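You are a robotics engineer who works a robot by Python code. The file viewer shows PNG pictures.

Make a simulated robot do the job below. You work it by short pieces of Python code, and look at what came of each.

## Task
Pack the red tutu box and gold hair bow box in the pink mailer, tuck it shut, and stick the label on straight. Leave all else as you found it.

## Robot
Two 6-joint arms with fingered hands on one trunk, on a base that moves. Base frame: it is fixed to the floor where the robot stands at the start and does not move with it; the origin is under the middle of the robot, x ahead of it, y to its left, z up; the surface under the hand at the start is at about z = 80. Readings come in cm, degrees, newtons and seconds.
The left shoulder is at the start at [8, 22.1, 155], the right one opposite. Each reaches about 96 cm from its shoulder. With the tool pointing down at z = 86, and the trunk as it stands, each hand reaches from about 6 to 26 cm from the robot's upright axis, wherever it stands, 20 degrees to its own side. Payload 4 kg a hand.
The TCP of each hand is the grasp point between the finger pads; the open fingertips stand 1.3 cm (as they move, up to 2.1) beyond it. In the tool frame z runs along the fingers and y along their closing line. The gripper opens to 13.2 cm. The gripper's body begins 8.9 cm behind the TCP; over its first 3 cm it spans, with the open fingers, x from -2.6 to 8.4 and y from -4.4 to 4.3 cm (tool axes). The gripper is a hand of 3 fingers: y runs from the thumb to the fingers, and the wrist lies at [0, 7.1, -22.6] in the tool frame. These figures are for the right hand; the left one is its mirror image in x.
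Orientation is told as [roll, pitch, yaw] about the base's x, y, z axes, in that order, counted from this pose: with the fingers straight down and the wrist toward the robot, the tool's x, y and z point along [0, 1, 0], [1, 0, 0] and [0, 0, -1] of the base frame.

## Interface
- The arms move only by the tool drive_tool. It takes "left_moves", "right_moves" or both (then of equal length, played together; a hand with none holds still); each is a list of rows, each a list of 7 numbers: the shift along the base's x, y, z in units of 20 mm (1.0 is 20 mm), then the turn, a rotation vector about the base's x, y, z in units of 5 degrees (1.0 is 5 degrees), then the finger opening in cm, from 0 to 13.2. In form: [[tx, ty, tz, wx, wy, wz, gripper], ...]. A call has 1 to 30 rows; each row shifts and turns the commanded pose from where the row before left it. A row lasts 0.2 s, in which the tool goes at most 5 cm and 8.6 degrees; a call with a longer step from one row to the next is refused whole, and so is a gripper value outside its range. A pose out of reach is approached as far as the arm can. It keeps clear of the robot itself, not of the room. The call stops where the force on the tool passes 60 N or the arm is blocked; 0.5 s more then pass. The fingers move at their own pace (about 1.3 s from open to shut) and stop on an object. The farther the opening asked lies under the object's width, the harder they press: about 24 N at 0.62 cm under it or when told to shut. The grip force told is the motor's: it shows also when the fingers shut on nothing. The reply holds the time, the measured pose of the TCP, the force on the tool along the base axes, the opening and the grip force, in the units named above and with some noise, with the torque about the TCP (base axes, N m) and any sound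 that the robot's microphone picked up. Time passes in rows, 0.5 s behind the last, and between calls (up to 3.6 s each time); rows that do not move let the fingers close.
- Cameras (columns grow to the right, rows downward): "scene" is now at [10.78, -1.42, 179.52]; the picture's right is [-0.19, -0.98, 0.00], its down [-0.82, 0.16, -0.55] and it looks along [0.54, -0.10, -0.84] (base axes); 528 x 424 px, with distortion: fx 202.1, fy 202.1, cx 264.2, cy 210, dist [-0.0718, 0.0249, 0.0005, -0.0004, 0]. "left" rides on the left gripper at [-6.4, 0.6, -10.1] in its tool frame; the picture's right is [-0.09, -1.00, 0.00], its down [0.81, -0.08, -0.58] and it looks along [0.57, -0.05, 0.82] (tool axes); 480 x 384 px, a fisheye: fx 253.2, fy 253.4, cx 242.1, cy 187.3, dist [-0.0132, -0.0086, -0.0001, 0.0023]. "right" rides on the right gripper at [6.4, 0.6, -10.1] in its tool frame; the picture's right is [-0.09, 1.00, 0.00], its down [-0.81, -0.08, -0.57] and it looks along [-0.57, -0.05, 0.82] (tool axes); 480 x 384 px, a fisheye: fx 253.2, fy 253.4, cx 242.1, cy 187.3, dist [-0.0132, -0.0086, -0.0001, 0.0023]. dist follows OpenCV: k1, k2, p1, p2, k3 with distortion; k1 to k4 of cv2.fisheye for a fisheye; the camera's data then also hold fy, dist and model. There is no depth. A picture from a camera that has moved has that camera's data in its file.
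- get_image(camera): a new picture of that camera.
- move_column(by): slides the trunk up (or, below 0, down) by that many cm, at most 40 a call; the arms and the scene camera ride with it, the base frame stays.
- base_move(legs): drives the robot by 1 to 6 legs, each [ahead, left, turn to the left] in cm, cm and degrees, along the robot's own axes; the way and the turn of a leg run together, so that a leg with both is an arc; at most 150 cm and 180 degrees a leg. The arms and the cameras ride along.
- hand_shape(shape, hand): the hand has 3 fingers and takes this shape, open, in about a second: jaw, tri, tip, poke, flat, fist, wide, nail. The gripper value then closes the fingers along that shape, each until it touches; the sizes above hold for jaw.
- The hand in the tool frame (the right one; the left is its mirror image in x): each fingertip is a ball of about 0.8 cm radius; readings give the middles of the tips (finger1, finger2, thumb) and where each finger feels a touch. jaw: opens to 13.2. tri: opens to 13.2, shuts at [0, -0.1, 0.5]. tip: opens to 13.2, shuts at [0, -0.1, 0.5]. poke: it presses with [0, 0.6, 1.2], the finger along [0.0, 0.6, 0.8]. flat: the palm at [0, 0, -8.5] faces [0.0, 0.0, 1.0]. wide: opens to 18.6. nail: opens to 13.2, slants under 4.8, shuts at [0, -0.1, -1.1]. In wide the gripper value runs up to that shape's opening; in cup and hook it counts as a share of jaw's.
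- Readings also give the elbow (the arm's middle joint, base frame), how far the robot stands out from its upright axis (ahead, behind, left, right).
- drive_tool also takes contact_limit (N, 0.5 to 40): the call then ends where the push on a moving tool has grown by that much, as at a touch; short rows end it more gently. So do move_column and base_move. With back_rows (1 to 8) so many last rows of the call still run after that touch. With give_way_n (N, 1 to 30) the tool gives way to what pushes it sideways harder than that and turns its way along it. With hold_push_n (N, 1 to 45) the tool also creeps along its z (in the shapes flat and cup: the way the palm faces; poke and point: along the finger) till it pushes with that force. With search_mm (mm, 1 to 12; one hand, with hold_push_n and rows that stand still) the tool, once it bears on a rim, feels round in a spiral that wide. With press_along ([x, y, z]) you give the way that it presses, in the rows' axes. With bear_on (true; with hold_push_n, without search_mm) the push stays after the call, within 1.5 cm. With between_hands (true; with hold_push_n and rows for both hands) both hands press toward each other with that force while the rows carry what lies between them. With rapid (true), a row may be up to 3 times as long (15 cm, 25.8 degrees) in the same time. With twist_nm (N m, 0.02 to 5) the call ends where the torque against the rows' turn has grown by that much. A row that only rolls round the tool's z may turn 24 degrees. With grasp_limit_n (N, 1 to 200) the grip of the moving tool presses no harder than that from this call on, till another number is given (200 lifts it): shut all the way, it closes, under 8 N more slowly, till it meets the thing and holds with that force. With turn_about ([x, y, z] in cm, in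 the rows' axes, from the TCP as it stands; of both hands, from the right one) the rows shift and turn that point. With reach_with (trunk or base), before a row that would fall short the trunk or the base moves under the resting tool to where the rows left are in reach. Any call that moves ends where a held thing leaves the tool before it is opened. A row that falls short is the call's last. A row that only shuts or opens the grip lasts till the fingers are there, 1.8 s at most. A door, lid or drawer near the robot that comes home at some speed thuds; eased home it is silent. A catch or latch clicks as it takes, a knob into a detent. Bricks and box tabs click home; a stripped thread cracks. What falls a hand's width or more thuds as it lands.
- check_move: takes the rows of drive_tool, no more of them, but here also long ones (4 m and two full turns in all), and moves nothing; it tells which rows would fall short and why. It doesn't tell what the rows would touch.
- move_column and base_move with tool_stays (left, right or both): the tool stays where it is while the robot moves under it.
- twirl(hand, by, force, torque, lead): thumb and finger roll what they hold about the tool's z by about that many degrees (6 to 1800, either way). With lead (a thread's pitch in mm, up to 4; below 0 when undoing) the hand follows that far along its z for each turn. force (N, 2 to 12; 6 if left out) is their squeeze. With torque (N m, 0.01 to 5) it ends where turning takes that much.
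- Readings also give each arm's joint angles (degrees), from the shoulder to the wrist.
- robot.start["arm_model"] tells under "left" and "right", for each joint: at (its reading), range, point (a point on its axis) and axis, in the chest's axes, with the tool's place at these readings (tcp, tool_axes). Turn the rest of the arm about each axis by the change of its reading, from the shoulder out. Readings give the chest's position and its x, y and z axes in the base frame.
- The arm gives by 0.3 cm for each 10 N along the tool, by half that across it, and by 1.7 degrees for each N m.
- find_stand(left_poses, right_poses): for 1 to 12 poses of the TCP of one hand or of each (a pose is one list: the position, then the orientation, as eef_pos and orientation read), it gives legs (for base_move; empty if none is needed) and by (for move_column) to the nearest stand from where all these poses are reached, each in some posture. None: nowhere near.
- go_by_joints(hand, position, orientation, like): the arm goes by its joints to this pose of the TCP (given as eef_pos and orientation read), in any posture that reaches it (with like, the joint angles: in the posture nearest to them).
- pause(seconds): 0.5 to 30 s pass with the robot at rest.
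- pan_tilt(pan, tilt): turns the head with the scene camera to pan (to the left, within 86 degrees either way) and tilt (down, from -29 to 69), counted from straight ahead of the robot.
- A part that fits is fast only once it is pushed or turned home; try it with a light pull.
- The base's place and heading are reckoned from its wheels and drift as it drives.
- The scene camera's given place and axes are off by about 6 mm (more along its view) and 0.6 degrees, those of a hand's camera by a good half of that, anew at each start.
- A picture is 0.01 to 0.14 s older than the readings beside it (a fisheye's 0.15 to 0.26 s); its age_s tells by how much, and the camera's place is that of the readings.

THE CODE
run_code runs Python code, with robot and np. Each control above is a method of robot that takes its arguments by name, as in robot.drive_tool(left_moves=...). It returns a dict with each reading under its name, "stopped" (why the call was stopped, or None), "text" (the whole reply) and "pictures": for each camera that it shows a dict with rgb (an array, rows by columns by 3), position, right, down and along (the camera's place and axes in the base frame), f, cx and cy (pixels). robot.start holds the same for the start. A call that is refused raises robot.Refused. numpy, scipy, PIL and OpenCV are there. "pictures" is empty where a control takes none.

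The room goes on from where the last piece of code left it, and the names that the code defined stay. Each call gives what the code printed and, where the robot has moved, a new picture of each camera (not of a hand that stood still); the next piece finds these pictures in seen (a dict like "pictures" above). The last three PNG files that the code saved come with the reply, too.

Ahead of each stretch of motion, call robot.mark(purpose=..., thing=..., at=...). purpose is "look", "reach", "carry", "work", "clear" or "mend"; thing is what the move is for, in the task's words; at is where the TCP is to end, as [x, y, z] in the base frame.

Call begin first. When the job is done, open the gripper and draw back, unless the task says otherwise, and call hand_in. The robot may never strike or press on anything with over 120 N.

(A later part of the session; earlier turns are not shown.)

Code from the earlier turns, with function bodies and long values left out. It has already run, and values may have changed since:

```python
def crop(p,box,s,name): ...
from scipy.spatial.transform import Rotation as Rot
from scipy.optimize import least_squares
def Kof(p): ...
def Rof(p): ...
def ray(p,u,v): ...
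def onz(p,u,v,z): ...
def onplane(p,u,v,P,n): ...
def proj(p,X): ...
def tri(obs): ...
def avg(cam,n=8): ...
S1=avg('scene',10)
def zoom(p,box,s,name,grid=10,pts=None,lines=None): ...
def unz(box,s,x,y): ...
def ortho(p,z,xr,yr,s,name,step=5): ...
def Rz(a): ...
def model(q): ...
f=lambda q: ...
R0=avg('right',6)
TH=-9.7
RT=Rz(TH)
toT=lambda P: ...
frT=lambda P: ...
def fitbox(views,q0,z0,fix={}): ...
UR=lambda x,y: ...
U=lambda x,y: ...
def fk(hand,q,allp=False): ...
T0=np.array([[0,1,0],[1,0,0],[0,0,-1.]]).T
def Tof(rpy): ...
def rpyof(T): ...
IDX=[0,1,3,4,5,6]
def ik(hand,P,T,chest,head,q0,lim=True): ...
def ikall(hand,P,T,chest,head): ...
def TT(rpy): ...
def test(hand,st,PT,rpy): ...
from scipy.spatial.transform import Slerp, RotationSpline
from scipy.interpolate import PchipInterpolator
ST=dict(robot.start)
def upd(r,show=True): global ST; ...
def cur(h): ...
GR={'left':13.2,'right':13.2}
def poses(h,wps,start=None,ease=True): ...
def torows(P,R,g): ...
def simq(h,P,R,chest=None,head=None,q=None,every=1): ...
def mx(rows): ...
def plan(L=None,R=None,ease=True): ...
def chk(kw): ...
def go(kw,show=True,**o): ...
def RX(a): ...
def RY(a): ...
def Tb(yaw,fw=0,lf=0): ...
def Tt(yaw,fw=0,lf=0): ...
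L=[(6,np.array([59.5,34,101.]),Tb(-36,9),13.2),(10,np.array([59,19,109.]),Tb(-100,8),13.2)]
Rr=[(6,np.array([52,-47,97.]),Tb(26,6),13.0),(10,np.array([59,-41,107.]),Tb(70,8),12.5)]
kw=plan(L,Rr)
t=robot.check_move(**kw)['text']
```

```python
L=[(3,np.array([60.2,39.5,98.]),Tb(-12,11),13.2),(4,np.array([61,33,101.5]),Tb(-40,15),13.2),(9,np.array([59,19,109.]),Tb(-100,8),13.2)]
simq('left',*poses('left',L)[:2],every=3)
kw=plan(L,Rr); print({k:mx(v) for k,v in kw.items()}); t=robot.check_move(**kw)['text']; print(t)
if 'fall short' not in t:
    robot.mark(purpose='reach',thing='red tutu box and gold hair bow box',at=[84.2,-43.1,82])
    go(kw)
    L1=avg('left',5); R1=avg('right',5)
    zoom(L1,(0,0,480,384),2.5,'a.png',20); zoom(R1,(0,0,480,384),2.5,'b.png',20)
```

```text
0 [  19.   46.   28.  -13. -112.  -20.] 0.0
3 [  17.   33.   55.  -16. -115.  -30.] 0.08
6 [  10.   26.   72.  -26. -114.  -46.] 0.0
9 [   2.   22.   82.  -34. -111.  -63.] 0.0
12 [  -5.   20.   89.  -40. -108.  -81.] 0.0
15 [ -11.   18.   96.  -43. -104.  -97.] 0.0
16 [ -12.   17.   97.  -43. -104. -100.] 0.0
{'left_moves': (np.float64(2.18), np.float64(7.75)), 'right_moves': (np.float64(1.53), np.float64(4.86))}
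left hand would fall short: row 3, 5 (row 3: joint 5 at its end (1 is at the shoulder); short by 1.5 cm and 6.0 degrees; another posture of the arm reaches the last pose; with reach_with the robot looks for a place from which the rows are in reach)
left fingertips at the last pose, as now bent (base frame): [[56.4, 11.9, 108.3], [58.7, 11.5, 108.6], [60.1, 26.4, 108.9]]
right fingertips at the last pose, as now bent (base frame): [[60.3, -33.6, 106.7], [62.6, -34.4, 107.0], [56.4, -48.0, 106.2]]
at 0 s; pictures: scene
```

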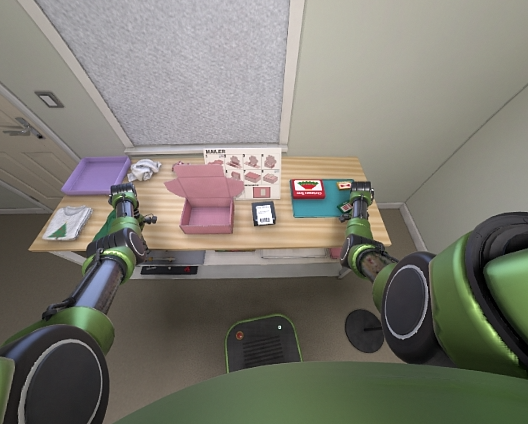

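```python
L=[(3,np.array([61.3,39.5,97.]),Tb(-15,8),13.2),(4,np.array([63,33,100.]),Tb(-44,12),13.2),(9,np.array([60,19,109.]),Tb(-100,8),13.2)]
simq('left',*poses('left',L)[:2],every=2)
kw=plan(L,Rr); print({k:mx(v) for k,v in kw.items()}); t=robot.check_move(**kw)['text']; print(t)
if 'fall short' not in t:
    robot.mark(purpose='reach',thing='red tutu box and gold hair bow box',at=[84.2,-43.1,82])
    go(kw)
    L1=avg('left',5); R1=avg('right',5)
    zoom(L1,(0,0,480,384),2.5,'a.png',20); zoom(R1,(0,0,480,384),2.5,'b.png',20)
```

```text
0 [  19.   46.   28.  -13. -112.  -20.] 0.0
2 [  18.   41.   39.  -16. -112.  -26.] 0.0
4 [  14.   35.   51.  -21. -111.  -36.] 0.0
6 [   9.   31.   61.  -27. -110.  -47.] 0.0
8 [   4.   27.   70.  -32. -108.  -59.] 0.0
10 [  -0.   25.   76.  -37. -107.  -70.] 0.0
12 [  -5.   23.   83.  -40. -106.  -81.] 0.0
14 [  -9.   20.   90.  -42. -104.  -92.] 0.0
16 [ -12.   19.   95.  -43. -103.  -99.] 0.0
{'left_moves': (np.float64(2.18), np.float64(8.02)), 'right_moves': (np.float64(1.53), np.float64(4.86))}
every row is in reach
left fingertips at the last pose, as now bent (base frame): [[57.4, 11.9, 108.2], [59.7, 11.5, 108.6], [61.1, 26.4, 108.8]]
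right fingertips at the last pose, as now bent (base frame): [[60.3, -33.6, 106.7], [62.6, -34.4, 107.0], [56.4, -48.0, 106.2]]
t 4.8 stopped: None
  left T [ 55.75  28.78 108.93] rpyT [  7.7   1.2 -90.2] F [-0.11 -0.53 -0.5 ] w 13.21 g 0.1 q [ -12.   18.   96.  -43. -104. -100.]
  right T [ 65.02 -30.52 107.11] rpyT [-7.5 -2.9 79.9] F [ 0.13 -0.18  0.1 ] w 12.6 g 0.0 q [  14.   22.   88.  -39. -104.  -93.]
  left joints allow a turn about the tool's z of: [70.0, -20.0] | right joints allow a turn about the tool's z of: [20.0, -80.0] | robot x, y, heading: [0.18, 0.1, 0.0] | chest position: [0.3, -0.09, 154.99]
at 5 s; pictures: scene, right, left, a.png, b.png
```

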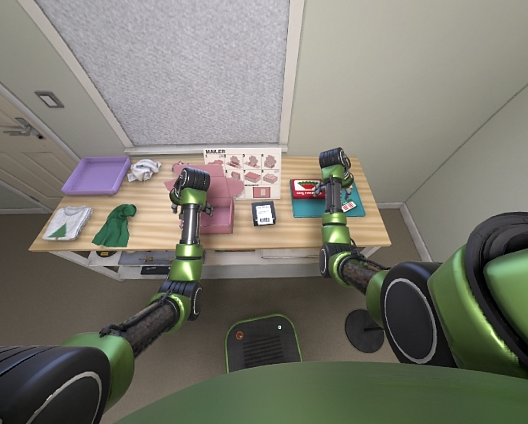

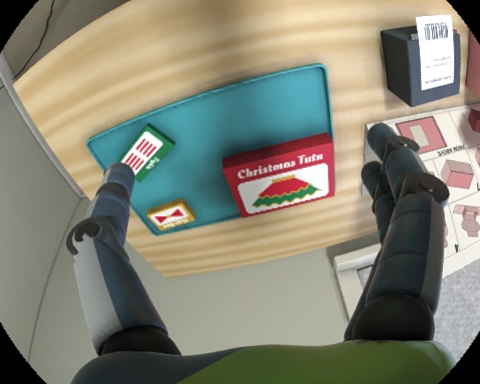

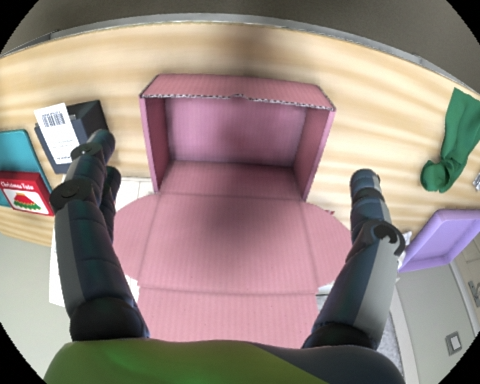

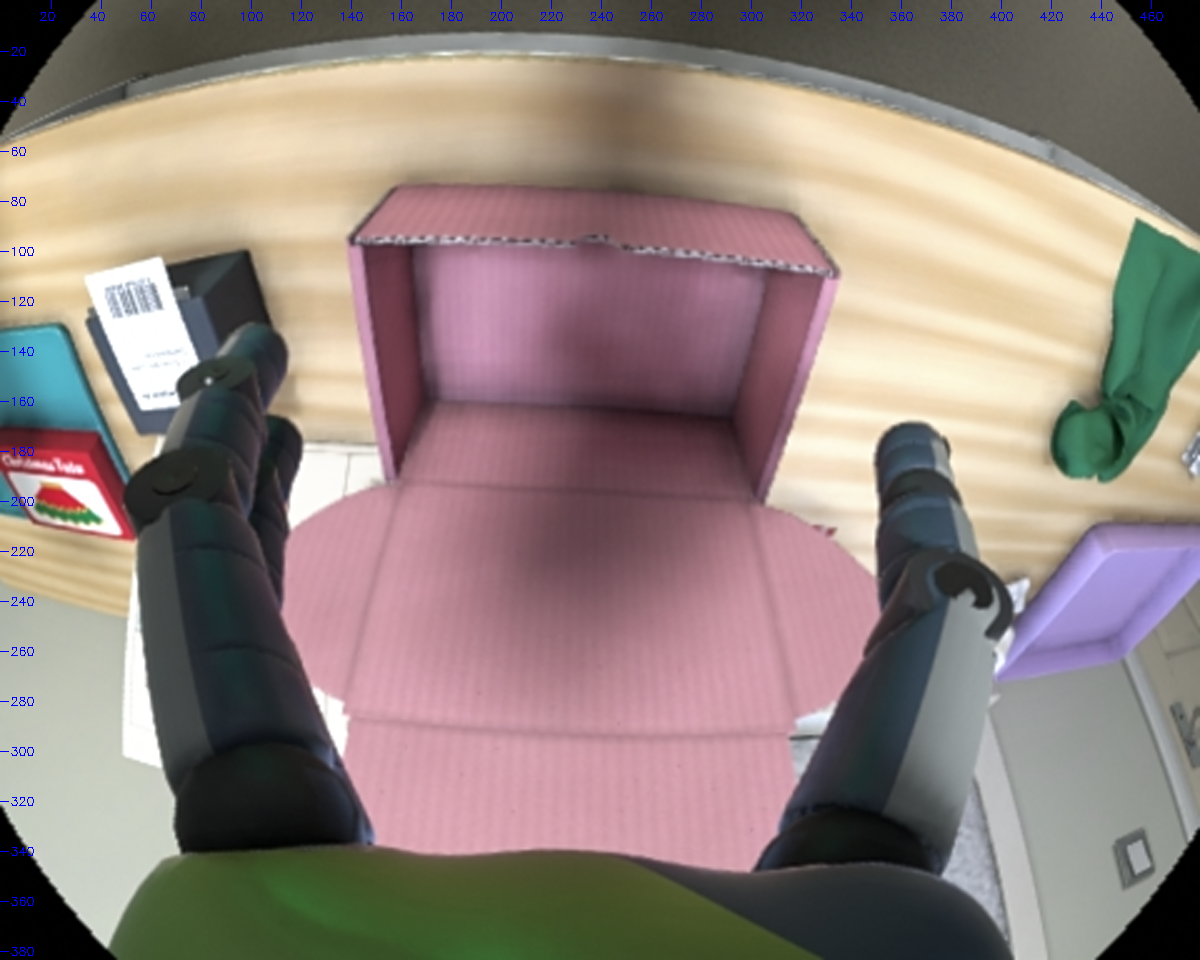

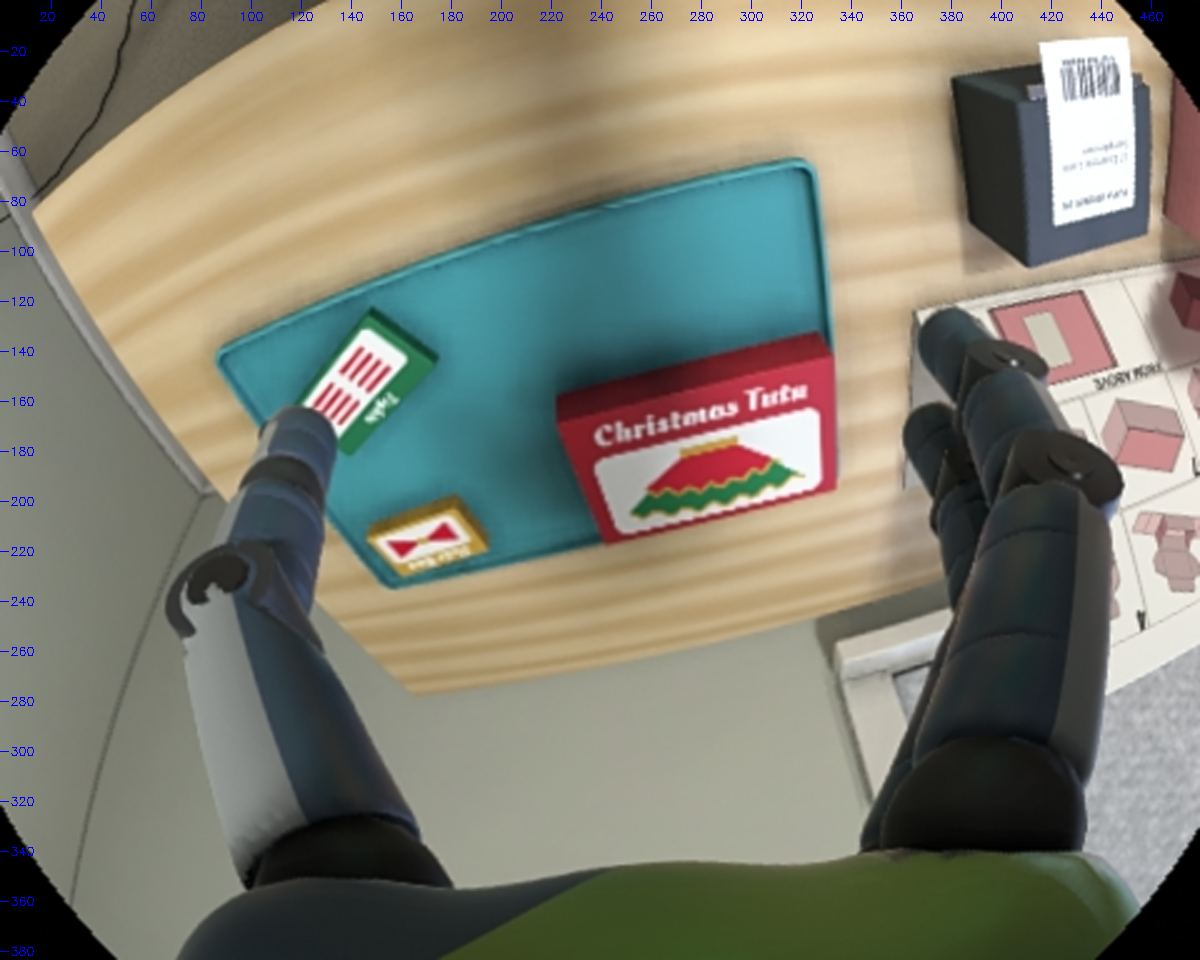

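```python
zoom(L1,(130,60,345,215),6,'a.png',10)
zoom(R1,(135,120,345,245),6,'b.png',10)
zoom(R1,(365,5,480,195),6,'c.png',10)
```

```text
at 5 s; pictures: a.png, b.png, c.png
```

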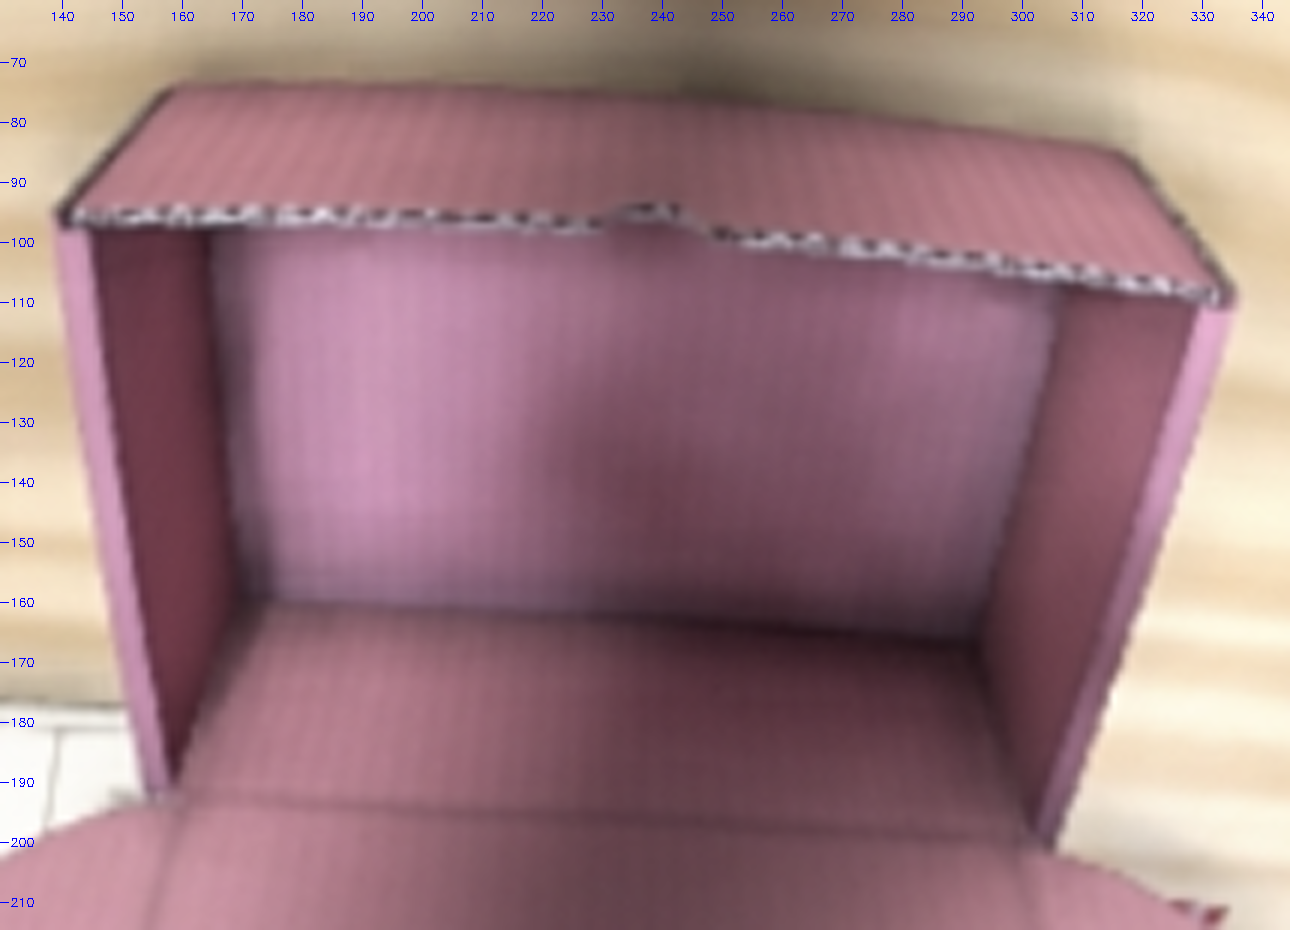

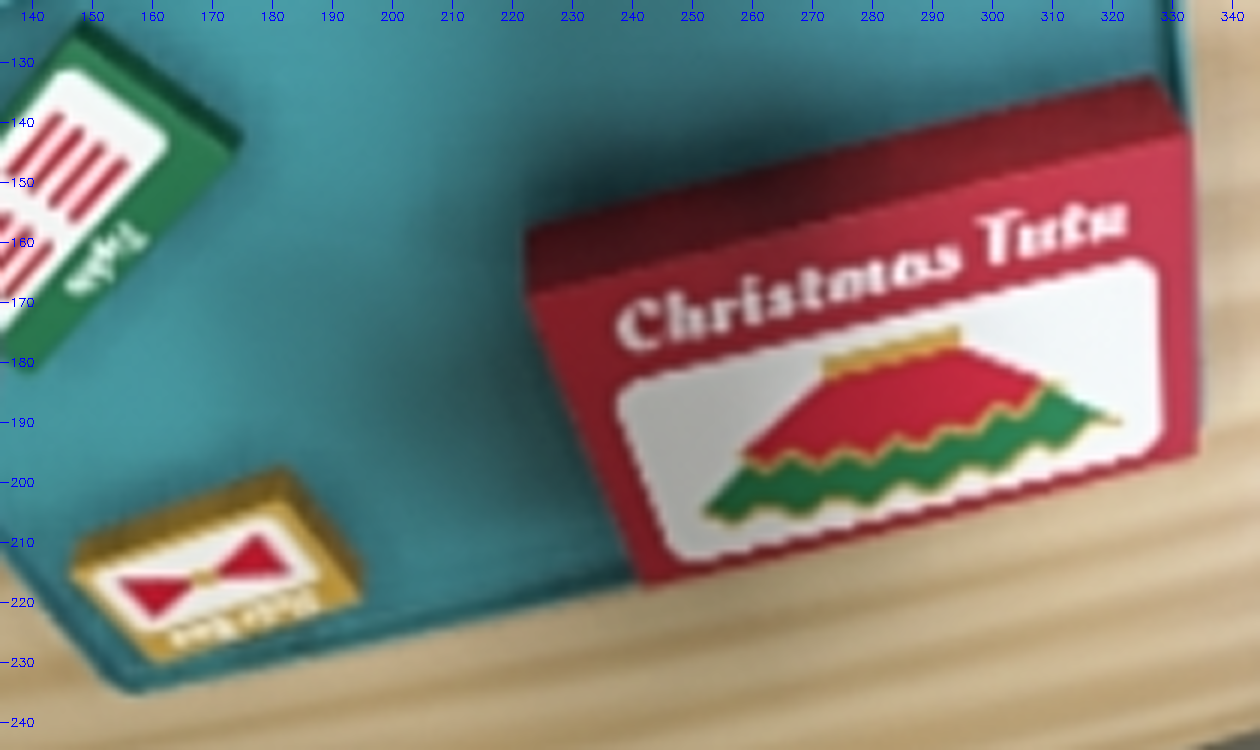

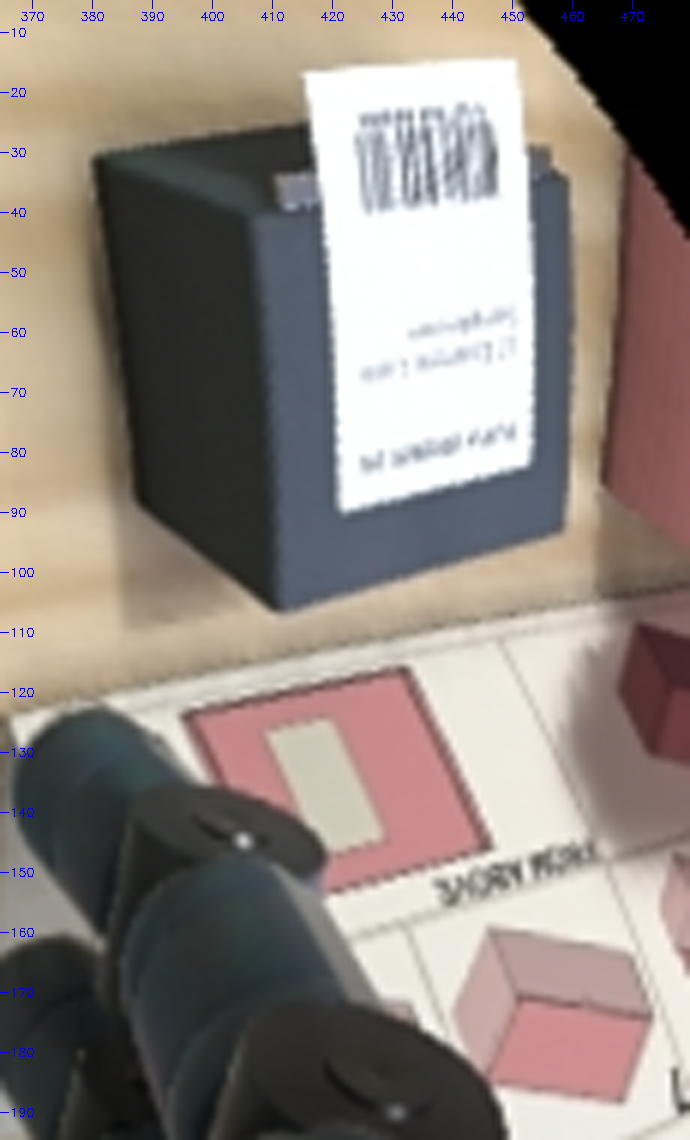

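```python
CAL={c:np.zeros(6) for c in ('scene','left','right')}
def cal(p,c,d=None):
    d=CAL[c] if d is None else d
    R=Rof(p); q=dict(p); q['position']=np.array(p['position'])+R.T@d[:3]
    Rn=Rot.from_rotvec(np.radians(d[3:])).as_matrix()@R
    q['right'],q['down'],q['along']=Rn; return q
Us=lambda x,y:unz((155,140),8,x,y); Us2=lambda x,y:unz((280,165),12,x,y); Us3=lambda x,y:unz((235,175),16,x,y)
Ul=lambda x,y:unz((130,60),6,x,y); Ur=lambda x,y:unz((135,120),6,x,y); Ur2=lambda x,y:unz((365,5),6,x,y); Uf=lambda x,y:unz((0,0),2.5,x,y)
OB=[]
def add(p,c,obj,d,w=1):
    for k,uv in d.items(): OB.append((p,c,obj,k,np.array(uv,float),w))
add(S1,'scene','mail',dict(fbl=Us(240,750),fbr=Us(622,747),ftl=Us(195,686),ftr=Us(614,683),btl=Us(243,462),btr=Us(624,458)))
add(L1,'left','mail',dict(fbr=Ul(172,87),fbl=Ul(1127,150),ftr=Ul(55,210),ftl=Ul(1238,292),btr=Ul(146,799),btl=Ul(1055,850)))
add(S1,'scene','red',dict(btl=Us2(146,165),btr=Us2(503,165),ftr=Us2(548,375),ftl=Us2(168,378),fbl=Us2(160,408),fbr=Us2(535,408)))
add(R1,'right','red',dict(fbr=Ur(525,232),ftr=Ur(526,297),btr=Ur(643,590),btl=Ur(1200,455),ftl=Ur(1192,130),fbl=Ur(1153,75)))
add(L1,'left','red',dict(btl=Uf(137,541),fbl=Uf(98,431)),.5)
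add(R1,'right','gold',dict(ftr=Ur(70,570),fbr=Ur(78,548),fbl=Ur(285,466),ftl=Ur(283,500),btl=Ur(360,600),bbl=Ur(362,570),btr=Ur(160,665)))
add(S1,'scene','gold',dict(ftl=Us2(708,283),btl=Us2(680,205),fbl=Us2(703,300)),.6)
add(R0,'right','gold',dict(ftl=UR(688,610),fbl=UR(667,585),fbr=UR(579,763),ftr=UR(597,787)),.8)
add(S1,'scene','disp',dict(btl=Us3(262,452),btr=Us3(608,420),ftr=Us3(660,700),ftl=Us3(298,735),fbl=Us3(305,820),fbr=Us3(648,785)))
add(R1,'right','disp',dict(fbr=Ur2(93,157),bbr=Ur2(137,500),btr=Ur2(277,611),btl=Ur2(567,530),ftl=Ur2(568,177),ftr=Ur2(252,215)))
add(L1,'left','disp',dict(fbl=Uf(247,250),ftl=Uf(200,297),ftr=Uf(87,321),btr=Uf(138,433)),.7)
add(S1,'scene','tab',dict(c=unz((270,145),8,973,797))); add(R0,'right','tab',dict(c=(211,282))); add(R1,'right','tab',dict(c=Uf(33,210)))
sg={'f':-1,'b':1,'l':1,'r':-1}
def corner(q,z0,k):
    x,y,a,W,D,H=q; return np.array([x,y,z0])+Rz(a)@np.array([sg[k[0]]*D/2,sg[k[2]]*W/2,H if k[1]=='t' else 0])
names=['mail','red','gold','disp']
x0=np.r_[np.zeros(18),80,.3,[74.1,17.7,-9.8,26.8,17.9,9],[84.2,-43.1,-10.6,19,14,3],[84,-67,0,8,5,2],[70.5,-12.3,-4,12,12,7],[39.8,-77.7]]
def unpack(x):
    return {c:x[6*i:6*i+6] for i,c in enumerate(('scene','left','right'))},x[18],x[19],{n:x[20+6*i:26+6*i] for i,n in enumerate(names)},x[44:46]
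def res(x):
    C,zt,dz,O,tc=unpack(x); r=[]
    for p,c,obj,k,uv,w in OB:
        X=np.r_[tc,zt] if obj=='tab' else corner(O[obj],zt+(dz if obj in('red','gold') else 0),k)
        r+=list((proj(cal(p,c,C[c]),X)[0]-uv)*w/.5)
    r+=list(C['scene']/np.array([.4,.4,.7,.4,.4,.4]))+list(C['left']/.25)+list(C['right']/.25)+[(dz-.3)/.2,(zt-80)/1.]
    return np.array(r)
s=least_squares(res,x0); C,zt,dz,O,tc=unpack(s.x); CAL.update(C)
sd=np.sqrt(np.diag(np.linalg.inv(s.jac.T@s.jac))); _,szt,_,SO,_=unpack(sd)
print(C,zt,szt,dz)
for n in names: print(n,O[n],SO[n],'T',toT([O[n][0],O[n][1],0])[:2],O[n][2]-TH)
print(np.round(s.fun[:2*len(OB)]*.5,1).reshape(-1,2).T)
L1c=cal(L1,'left'); S1c=cal(S1,'scene'); R1c=cal(R1,'right')
qm=O['mail']; toM=lambda P:(np.array(P)-np.array([qm[0],qm[1],zt]))@Rz(qm[2])
for k,xy in dict(in_fr=(92,228),in_fl=(1199,300),in_br=(167,797),in_bl=(1036,845),hr=(183,797),hl=(1020,833),hm=(600,812),fm_in=(500,232),fm_out=(500,212)).items(): print(k,toM(onz(L1c,*Ul(*xy),zt+qm[5])))
for k,xy in dict(fl_r=(235,600),fl_l=(978,648),fl_m=(600,620)).items(): print(k,toM(onz(L1c,*Ul(*xy),zt+.3)))
for k,a,b in [('lidL',Us(183,303),Uf(797,733)),('lidR',Us(565,293),Uf(350,716))]:
    X,e=tri([(S1c,*a),(L1c,*b)]); print(k,toM(X),e)
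for k,a,b,c in [('lab_fr',Us3(618,778),Ur2(303,73),Uf(85,277)),('lab_fl',Us3(372,800),Ur2(517,60),Uf(161,257)),('lab_br',Us3(563,481),Ur2(340,515),Uf(141,410)),('lab_bl',Us3(335,498),Ur2(534,465),None)]:
    X,e=tri([(S1c,*a),(R1c,*b)]+([(L1c,*c)] if c else [])); print(k,X,toT(X),np.round(e,2))
```

```text
{'scene': array([-0.09, -0.03,  1.77,  0.45, -0.09,  0.38]), 'left': array([ 0.29,  0.27, -0.06,  0.04, -0.27, -0.11]), 'right': array([-0.12,  0.28,  0.25, -0.18, -0.23, -0.09])} 79.93796214177156 0.2714561923066274 0.3878620885520949
mail [72.8  17.25 -9.49 25.75 17.48  9.05] [0.22 0.21 0.23 0.18 0.16 0.14] T [68.85 29.27] 0.2141299662378806
red [ 82.67 -42.17  -9.79  18.87  12.94   3.06] [0.23 0.16 0.28 0.13 0.15 0.12] T [ 88.59 -27.64] -0.0864264572256026
gold [ 81.89 -66.44  -3.34   8.84   5.48   1.42] [0.27 0.27 0.55 0.1  0.1  0.08] T [ 91.92 -51.69] 6.362513568808202
disp [ 69.14 -12.25  -3.73  11.64  10.53   7.14] [0.15 0.12 0.3  0.1  0.08 0.1 ] T [70.21 -0.42] 5.968064547830181
[[ 0.3  0.   0.1 -1.3  0.6 -0.3 -0.7  0.4 -0.2 -0.1  0.3 -0.  -0.3  0.1  0.1 -0.1 -0.1 -0.2 -0.2 -0.3  0.6 -0.1 -0.3  0.1 -0.3  0.9  0.2  0.1  0.1 -0.3  0.4
   0.5 -0.3  0.5  0.2  0.4  0.1  0.   0.2 -0.2  0.7  0.1 -0.3  0.2  0.3 -0.2 -0.1  0.2 -0.  -0.4  0.   0.1  0.6  0.3 -0.6  0.  -0.3 -0.2 -0.3]
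 [ 0.3  0.1  0.4  0.1  0.2  0.  -0.5  0.4  0.3  0.2  0.2 -0.2  0.7  0.6 -0.2 -0.3  0.3  0.1 -0.1 -0.2  0.1  0.1  0.2  0.   0.2  0.2  0.5 -0.8  0.5 -0.1 -0.1
  -0.1 -0.3  0.2  0.   0.2  0.   0.5  0.2  0.1  0.   0.  -1.1 -1.1  0.1  0.1 -0.1  0.4 -0.2 -0.3 -0.1  0.1 -0.4 -0.2 -0.2  0.1 -0.4 -0.3  0.2]]
in_fr [ -8.33 -12.02   9.05]
in_fl [-8.42 12.02  9.05]
in_br [  8.56 -12.28   9.05]
in_bl [ 8.62 12.27  9.05]
hr [  8.53 -11.81   9.05]
hl [ 8.17 11.67  9.05]
hm [ 8.18 -0.14  9.05]
fm_in [-8.36 -3.16  9.05]
fm_out [-8.82 -3.17  9.05]
fl_r [  8.25 -12.09   0.3 ]
fl_l [ 8.44 11.94  0.3 ]
fl_m [ 8.32 -0.35  0.3 ]
lidL [ 7.97 11.29 26.3 ] [np.float64(0.15290492786553123), np.float64(0.15290492786553725)]
lidR [  8.86 -11.47  25.77] [np.float64(0.16007419360568773), np.float64(0.16007419360570146)]
lab_fr [ 60.3  -15.61  87.22] [62.06 -5.23 87.22] [0.19 0.12 0.1 ]
lab_fl [60.84 -7.87 87.26] [61.29  2.5  87.26] [0.06 0.04 0.03]
lab_br [ 71.7  -16.26  87.35] [73.41 -3.94 87.35] [0.05 0.02 0.03]
lab_bl [72.24 -8.55 87.4 ] [72.65  3.75 87.4 ] [0.07 0.07]
at 5 s; pictures: none, as the robot has not moved
```

```python
print(ST['right_fingertips'],ST['right_width'])
R1T=dict(R1c); 
def inT(p):
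    q=dict(p)
    for k in ('position','right','down','along'): q[k]=toT(p[k])
    return q
ortho(inT(R1c),81.0,(62,104),(-66,-10),20,'a.png',2);
print('rim',[toT(onz(R1c,*Ur(*xy),81)) for xy in [(130,693),(600,603),(30,590)]])
Lw=[(14,np.array([63,-4,121.]),Tb(-178,0),13.2)]
Rw=[(14,np.array([65,-31,121.]),Tb(96,4),11.5)]
simq('left',*poses('left',Lw)[:2],every=4); simq('right',*poses('right',Rw)[:2],every=4)
kw=plan(Lw,Rw); print({k:mx(v) for k,v in kw.items()}); print(robot.check_move(**kw)['text'])
```

```text
[[1.17, 7.12, 0.49], [-1.27, 7.11, 0.57], [0.03, -7.05, 0.45]] 12.6
rim [array([ 97.3 , -58.42,  81.  ]), array([ 97.85, -39.42,  81.  ]), array([ 90.73, -59.03,  81.  ])]
0 [ -12.   19.   95.  -43. -103. -100.] 0.0
4 [ -17.   21.   97.  -40.  -99. -114.] 0.0
8 [ -23.   26.   96.  -33.  -94. -132.] 0.0
12 [ -27.   33.   92.  -23.  -91. -150.] 0.0
14 [ -29.   35.   90.  -19.  -90. -156.] 0.0
0 [  14.   23.   86.  -39. -103.  -92.] 0.0
4 [  10.   26.   88.  -40. -105.  -99.] 0.0
8 [   7.   29.   90.  -41. -107. -107.] 0.0
12 [   3.   34.   90.  -42. -109. -114.] 0.0
14 [   2.   35.   90.  -42. -109. -117.] 0.0
{'left_moves': (np.float64(2.08), np.float64(6.22)), 'right_moves': (np.float64(1.44), np.float64(2.09))}
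every row is in reach
left fingertips at the last pose, as now bent (base frame): [[55.5, -3.0, 120.6], [55.6, -5.4, 120.6], [70.4, -3.7, 120.8]]
right fingertips at the last pose, as now bent (base frame): [[63.1, -24.0, 120.2], [65.4, -23.7, 120.4], [65.7, -38.0, 120.5]]
at 5 s; pictures: scene, a.png
```

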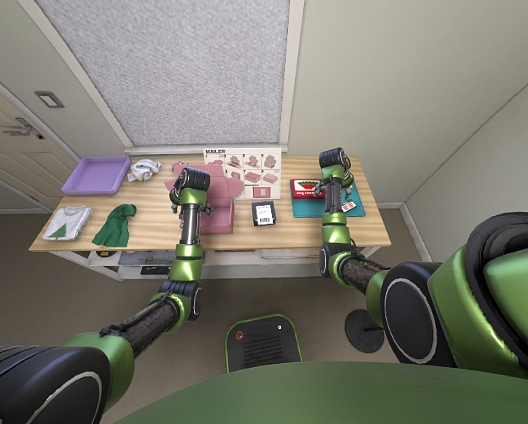

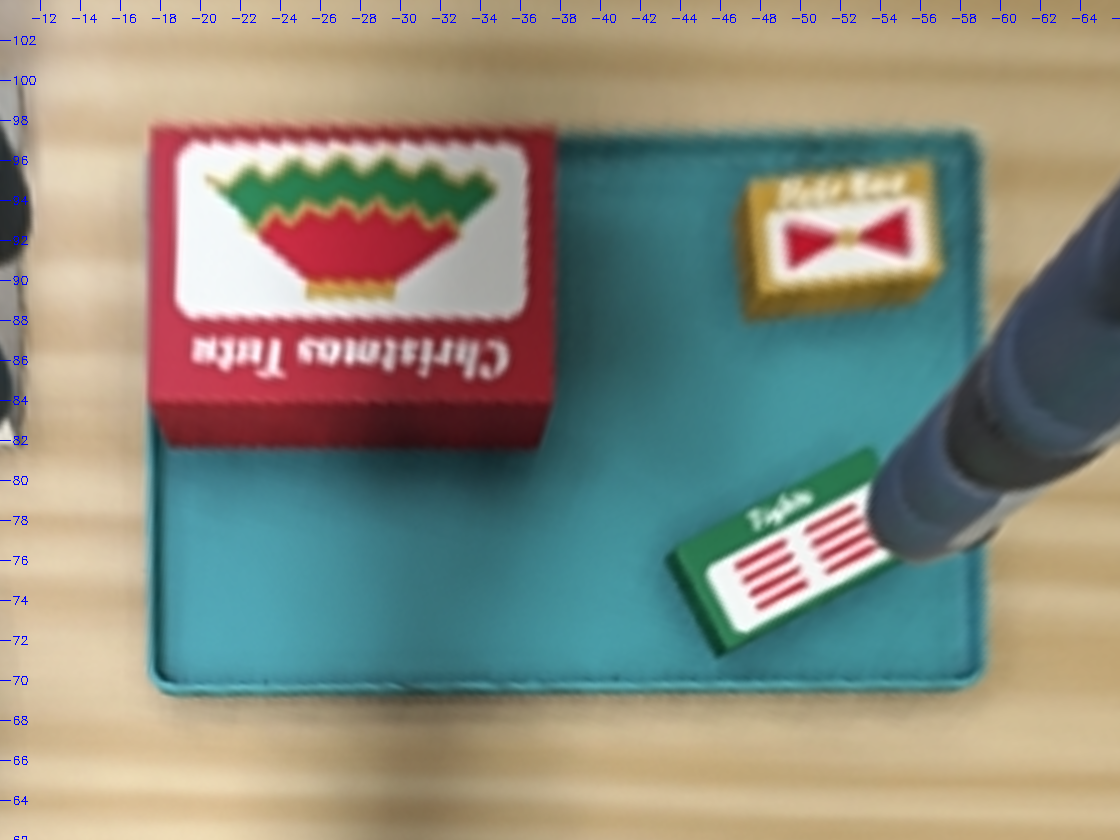

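```python
print('lamp',onz(S1c,364,331,2),onz(S1c,346,331,2),'base corners',onz(S1c,226,335,20),onz(S1c,299,335,20))
def leg(uT,vT,head=TH):
    x,y,h=ST['robot x, y, heading']; d=Rz(h).T@(frT([uT,vT,0])-np.array([x,y,0])); th=head-h
    a=Rz(-th/2)@d; k=np.sinc(np.radians(th/2)/np.pi)
    return [float(a[0]/k),float(a[1]/k),float(th)]
lg=leg(20,-21); print(lg)
lamp=onz(S1c,364,331,2)
if np.linalg.norm(lamp[:2]-frT([20,-21,0])[:2])>55:
    go(kw)
    upd(robot.hand_shape(shape='wide',hand='left'))
    upd(robot.base_move(legs=[lg]))
    upd(robot.move_column(by=-24))
    print(ST['left_fingertips'],ST['right_fingertips'])
```

```text
lamp [ -0.11 -78.43   2.  ] [  2.79 -64.66   2.  ] base corners [16.98 22.95 20.  ] [  7.87 -25.69  20.  ]
[18.003485208200626, -22.757785620228564, -9.7]
t 8.3 stopped: None
  left T [ 62.81   6.62 121.34] rpyT [   0.3   -0.1 -168.3] F [-0.23  0.16 -0.9 ] w 13.21 g 0.1 q [ -29.   35.   92.  -19.  -91. -156.]
  right T [ 69.27 -19.47 121.01] rpyT [ -4.2   0.4 105.3] F [ 0.41 -0.03 -0.1 ] w 11.6 g 0.0 q [   2.   35.   92.  -42. -110. -117.]
  left joints allow a turn about the tool's z of: [10.0, -60.0] | right joints allow a turn about the tool's z of: [10.0, -60.0] | robot x, y, heading: [0.18, 0.1, 0.0] | chest position: [0.52, -0.15, 155.05]
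t 9.2 stopped: None
  left T [ 62.82   6.64 121.35] rpyT [   0.3   -0.1 -168.2] F [ 0.25 -0.26  0.4 ] w 18.59 g 0.1 q [ -29.   35.   92.  -19.  -91. -156.]
  right T [ 69.28 -19.48 121.01] rpyT [ -4.2   0.4 105.3] F [-0.76  0.88 -0.3 ] w 11.6 g 0.1 q [   2.   35.   92.  -42. -110. -117.]
  robot x, y, heading: [0.18, 0.1, 0.0] | chest position: [0.52, -0.15, 155.05]
t 12.1 stopped: None
  left T [ 82.43 -25.02 121.23] rpyT [   0.3    0.  -177.9] F [ 0.64 -0.19  0.7 ] w 18.59 g 0.0 q [ -29.   35.   92.  -19.  -91. -156.]
  right T [ 84.62 -51.83 121.03] rpyT [-4.2  0.5 95.7] F [ 0.1   0.02 -0.4 ] w 11.6 g 0.0 q [   2.   35.   92.  -42. -110. -117.]
  robot x, y, heading: [15.68, -24.1, -9.7] | chest position: [16.22, -24.13, 154.98]
t 15.6 stopped: None
  left T [ 82.56 -25.21  97.22] rpyT [   0.4    0.  -177.8] F [-0.36  0.34  0.8 ] w 18.59 g 0.2 q [ -29.   35.   92.  -19.  -91. -155.]
  right T [ 84.64 -51.83  97.04] rpyT [-4.2  0.5 95.7] F [-0.82 -0.55  0.1 ] w 11.6 g 0.1 q [   2.   34.   92.  -42. -110. -117.]
  robot x, y, heading: [15.68, -24.1, -9.7] | chest position: [16.1, -24.26, 131.25]
[[-1.24, 10.22, -1.25], [1.29, 10.16, -1.33], [0.02, -10.32, -1.41]] [[1.21, 6.44, 0.54], [-1.21, 6.51, 0.56], [0.05, -6.7, 0.36]]
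at 16 s; pictures: scene, right, left
```

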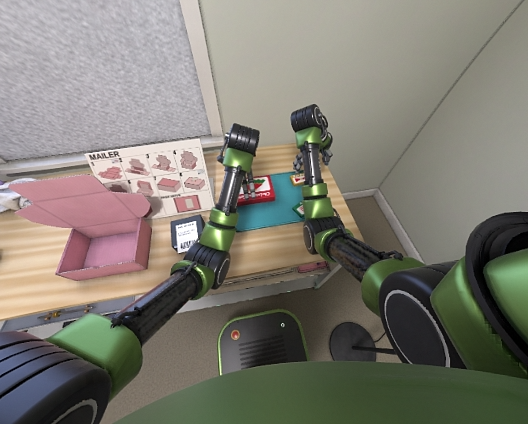

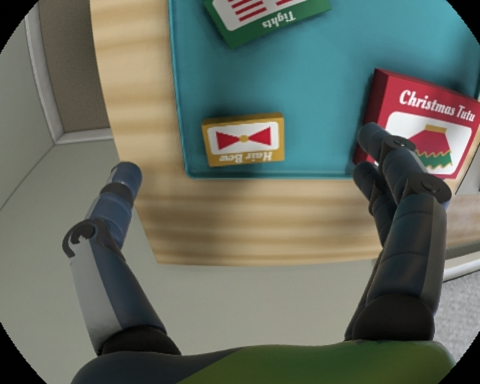

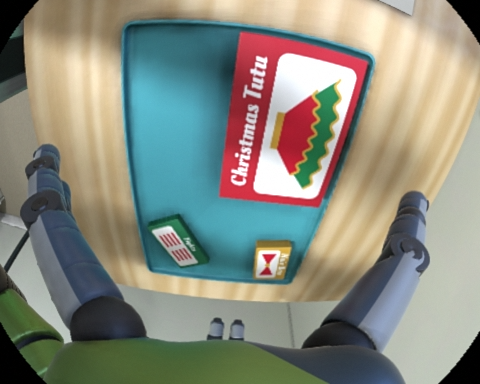

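```python
L2=avg('left',4); R2=avg('right',4); S2=avg('scene',8)
zoom(L2,(205,20,385,290),4,'a.png',10); zoom(R2,(180,60,480,190),4,'b.png',10); zoom(S2,(5,135,225,290),6,'c.png',10)
```

```text
at 16 s; pictures: a.png, b.png, c.png
```

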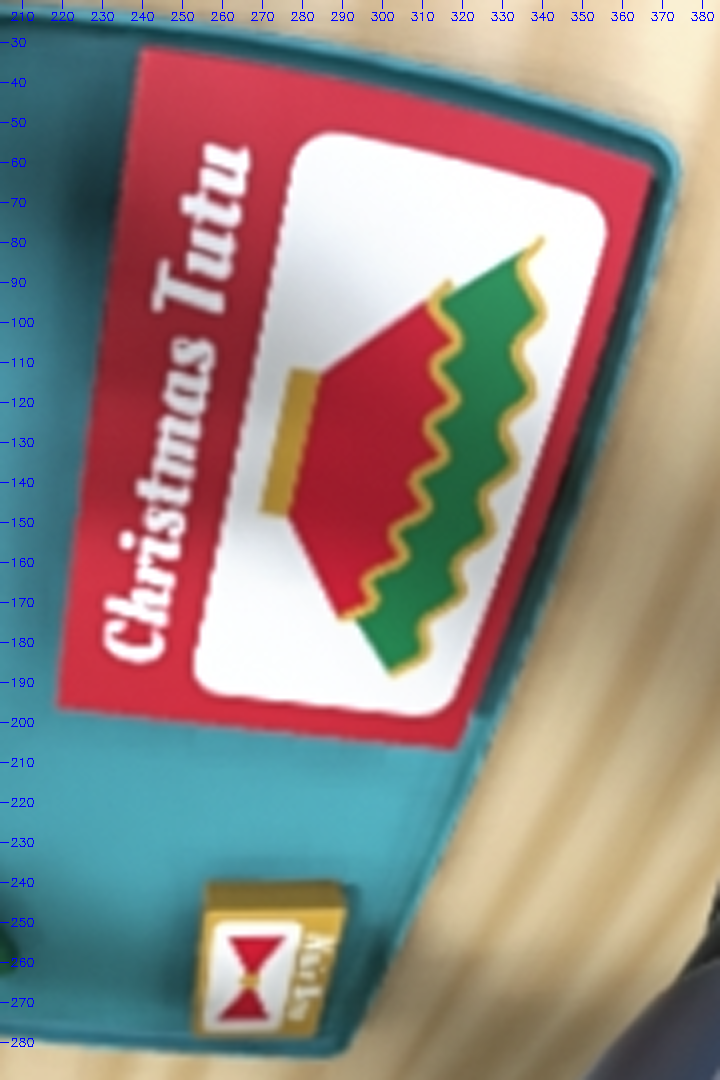

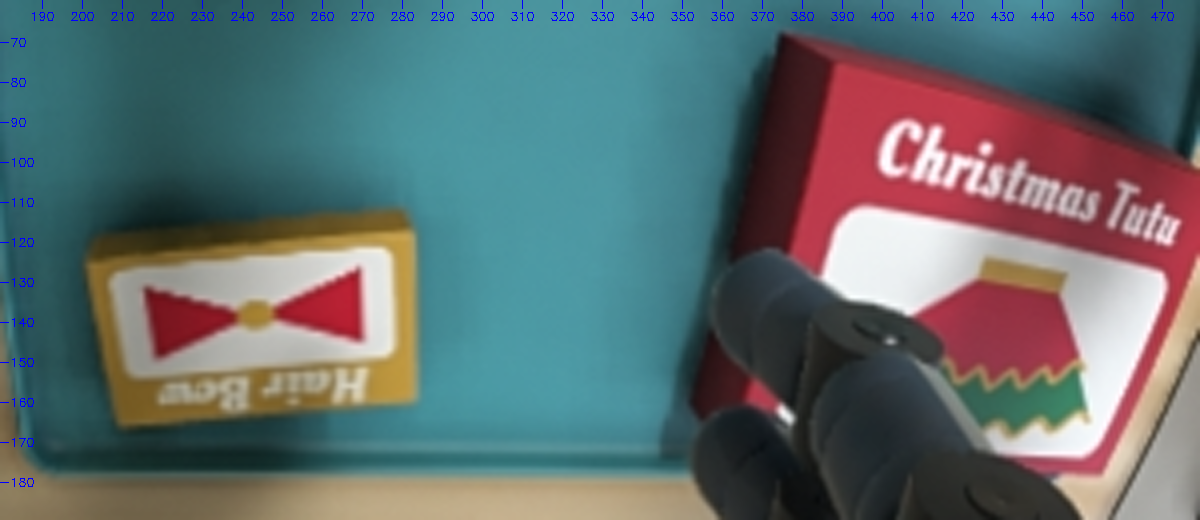

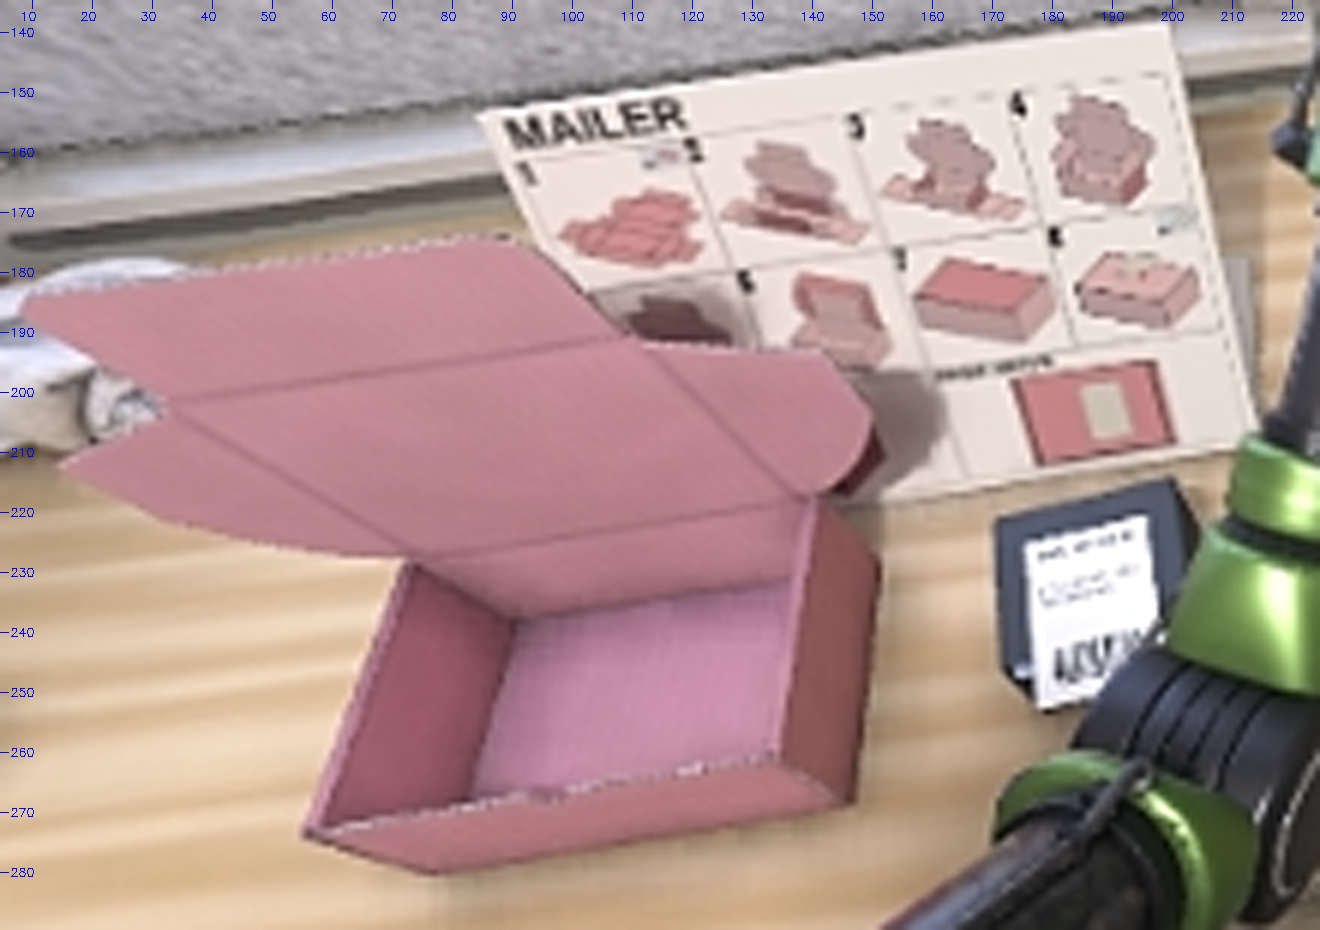

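```python
Ua=lambda x,y:unz((205,20),4,x,y); Ub=lambda x,y:unz((180,60),4,x,y); Uc=lambda x,y:unz((5,135),6,x,y)
for p in (L2,R2,S2): p['stand']=1
add(L2,'left','red',dict(ftl=Ua(141,46),btl=Ua(655,171),btr=Ua(456,750),ftr=Ua(56,707)))
add(L2,'left','gold',dict(fbl=Ua(206,882),bbl=Ua(340,884),ftl=Ua(205,909),btl=Ua(346,909),ftr=Ua(193,1037),btr=Ua(315,1038)))
add(R2,'right','gold',dict(ftr=Ub(86,262),ftl=Ub(415,229),btl=Ub(417,401),btr=Ub(117,428),fbl=Ub(407,210),fbr=Ub(93,237)))
add(R2,'right','red',dict(fbr=Ub(781,33),ftr=Ub(833,60),btl=Ub(1103,476)))
add(S2,'scene','mail',dict(ftl=Uc(302,833),fbl=Uc(430,875),fbr=Uc(856,802),bbr=Uc(881,563),btl=Uc(403,562),ftr=Uc(784,760)))
add(S2,'scene','disp',dict(btl=Uc(994,519),btr=Uc(1172,478)))
def drift(p,d):
    q=dict(p); R=Rz(d[2]); c=np.array([16,-24,0.]); q['position']=R@(np.array(p['position'])-c)+c+[d[0],d[1],0]
    for k in ('right','down','along'): q[k]=R@np.array(p[k])
    return q
def res(x):
    C,zt,dz,O,tc=unpack(x); r=[]; d=x[46:49]
    for p,c,obj,k,uv,w in OB:
        X=np.r_[tc,zt] if obj=='tab' else corner(O[obj],zt+(dz if obj in('red','gold') else 0),k)
        pc=cal(p,c,C[c]); pc=drift(pc,d) if p.get('stand') else pc
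        r+=list((proj(pc,X)[0]-uv)*w/.5)
    r+=list(C['scene']/np.array([.4,.4,.7,.4,.4,.4]))+list(C['left']/.25)+list(C['right']/.25)+[(dz-.3)/.2,(zt-80)/1.]+list(d/np.array([1,1,1]))
    return np.array(r)
s=least_squares(res,np.r_[s.x[:46],0,0,0]); C,zt,dz,O,tc=unpack(s.x); CAL.update(C); dA=s.x[46:49]
print(C,zt,dz,'drift',dA, 'rms',np.sqrt(np.mean((s.fun[:2*len(OB)]*.5)**2)))
def undrift(q,d=dA):
    c=np.array([16,-24,0.]); P=Rz(-d[2])@(np.array([q[0]-d[0],q[1]-d[1],0])-c)+c; return np.r_[P[:2],q[2]-d[2],q[3:]]
for n in names: q=undrift(O[n]); print(n,O[n],'now T',toT([q[0],q[1],0])[:2],q[2]-TH)
qm=O['mail']; S2c=drift(cal(S2,'scene'),dA); S1c=cal(S1,'scene'); L1c=cal(L1,'left')
for k,a,b,c in [('lidL',Us(183,303),Uc(168,403),Uf(797,733)),('lidR',Us(565,293),Uc(632,338),Uf(350,716)),('wingLtip',Us(72,343),Uc(57,464),None),('wingRtip',Us(708,328),Uc(820,350),None),('wingR2',Us(717,380),Uc(873,415),None),('tuckR',Us(532,196),Uc(517,238),None),('tuckL',Us(160,197),Uc(32,297),None)]:
    X,e=tri([(S1c,*a),(S2c,*b)]+([(L1c,*c)] if c else [])); print(k,toM(X),np.round(e,2))
for k,a,b in [('cardTL',Us(386,66),Uc(474,112)),('cardTR',Us(1015,63),Uc(1168,25))]:
    X,e=tri([(S1c,*a),(S2c,*b)]); print(k,toT(X),np.round(e,2))
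print('cardBR',toT(onz(S1c,*Us(1000,471),80.5)))
```

```text
{'scene': array([-0.12,  0.15,  1.69,  0.45, -0.09,  0.5 ]), 'left': array([ 0.44,  0.01, -0.35,  0.11, -0.36,  0.15]), 'right': array([-0.23,  0.17,  0.26, -0.22, -0.34, -0.15])} 79.8890894110508 0.49438510727062185 drift [0.02 0.07 0.16] rms 0.3701747031340334
mail [72.54 17.43 -9.18 25.86 17.5   9.03] now T [68.69 29.19] 0.3667524616581854
red [ 82.48 -42.17  -9.92  18.81  12.92   3.02] now T [ 88.38 -27.93] -0.3785023512247303
gold [ 81.66 -66.23  -3.32   8.85   5.49   1.46] now T [ 91.55 -51.79] 6.227293086339385
disp [ 69.03 -12.22  -3.65  11.66  10.56   7.15] now T [70.15 -0.62] 5.8939253300824355
lidL [ 8.55 11.47 25.94] [0.25 0.16 0.36]
lidR [  8.71 -11.51  25.85] [0.22 0.13 0.27]
wingLtip [ 8.41 19.36 22.6 ] [0.09 0.09]
wingRtip [  8.09 -20.07  23.17] [0.05 0.05]
wingR2 [  8.21 -20.2   17.41] [0.33 0.33]
tuckR [  8.51 -11.11  33.78] [0.12 0.12]
tuckL [ 9.12  9.99 33.62] [0.2 0.2]
cardTL [ 96.79  31.41 106.45] [0.14 0.14]
cardTR [ 96.76 -10.26 106.25] [0.16 0.16]
cardBR [ 82.18 -10.26  80.5 ]
at 16 s; pictures: none, as the robot has not moved
```

```python
GR['left']=18.6
L=[(5,frT([87.3,-27.4,91]),Tt(-179.8),15.5),(4,frT([88.35,-27.9,85.8]),Tt(-180.4),14.7)]
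Rr=[(5,frT([90.3,-51.7,90.5]),Tt(96.2,1),10.8),(4,frT([91.55,-51.7,84.6]),Tt(96.2),10.3)]
kw=plan(L,Rr); t=robot.check_move(**kw)['text']; print(t)
if 'fall short' not in t:
    robot.mark(purpose='reach',thing='red tutu box and gold hair bow box',at=frT([88.4,-27.9,82.5]).round(1).tolist())
    go(kw); print(ST['left_fingertips'],ST['right_fingertips'])
```

```text
every row is in reach
left fingertips at the last pose, as now bent (base frame): [[72.6, -39.3, 87.1], [72.2, -41.6, 87.1], [92.6, -44.0, 87.1]]
right fingertips at the last pose, as now bent (base frame): [[80.7, -59.9, 84.0], [83.1, -60.1, 84.0], [81.1, -73.2, 84.1]]
t 18.0 stopped: None
  left T [ 88.41 -27.8   85.77] rpyT [ -0.1   0.  179.4] F [ 0.02 -0.1   0.4 ] w 14.59 g 0.0 q [ -28.   38.   65.  -19.  -68. -151.]
  right T [ 91.62 -51.76  84.49] rpyT [-0.1 -0.4 96.3] F [-0.81  0.57 -0.2 ] w 10.16 g 0.0 q [   2.   43.   55.  -39.  -91. -101.]
  left joints allow a turn about the tool's z of: [10.0, -70.0] | right joints allow a turn about the tool's z of: [40.0, -70.0] | robot x, y, heading: [15.68, -24.1, -9.7] | chest position: [16.15, -24.28, 131.25]
[[-1.2, 8.08, 0.05], [1.2, 8.06, 0.15], [0.0, -8.27, 0.07]] [[1.15, 6.06, 0.53], [-1.21, 6.03, 0.46], [-0.02, -6.07, 0.34]]
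at 18 s; pictures: scene, right, left
```

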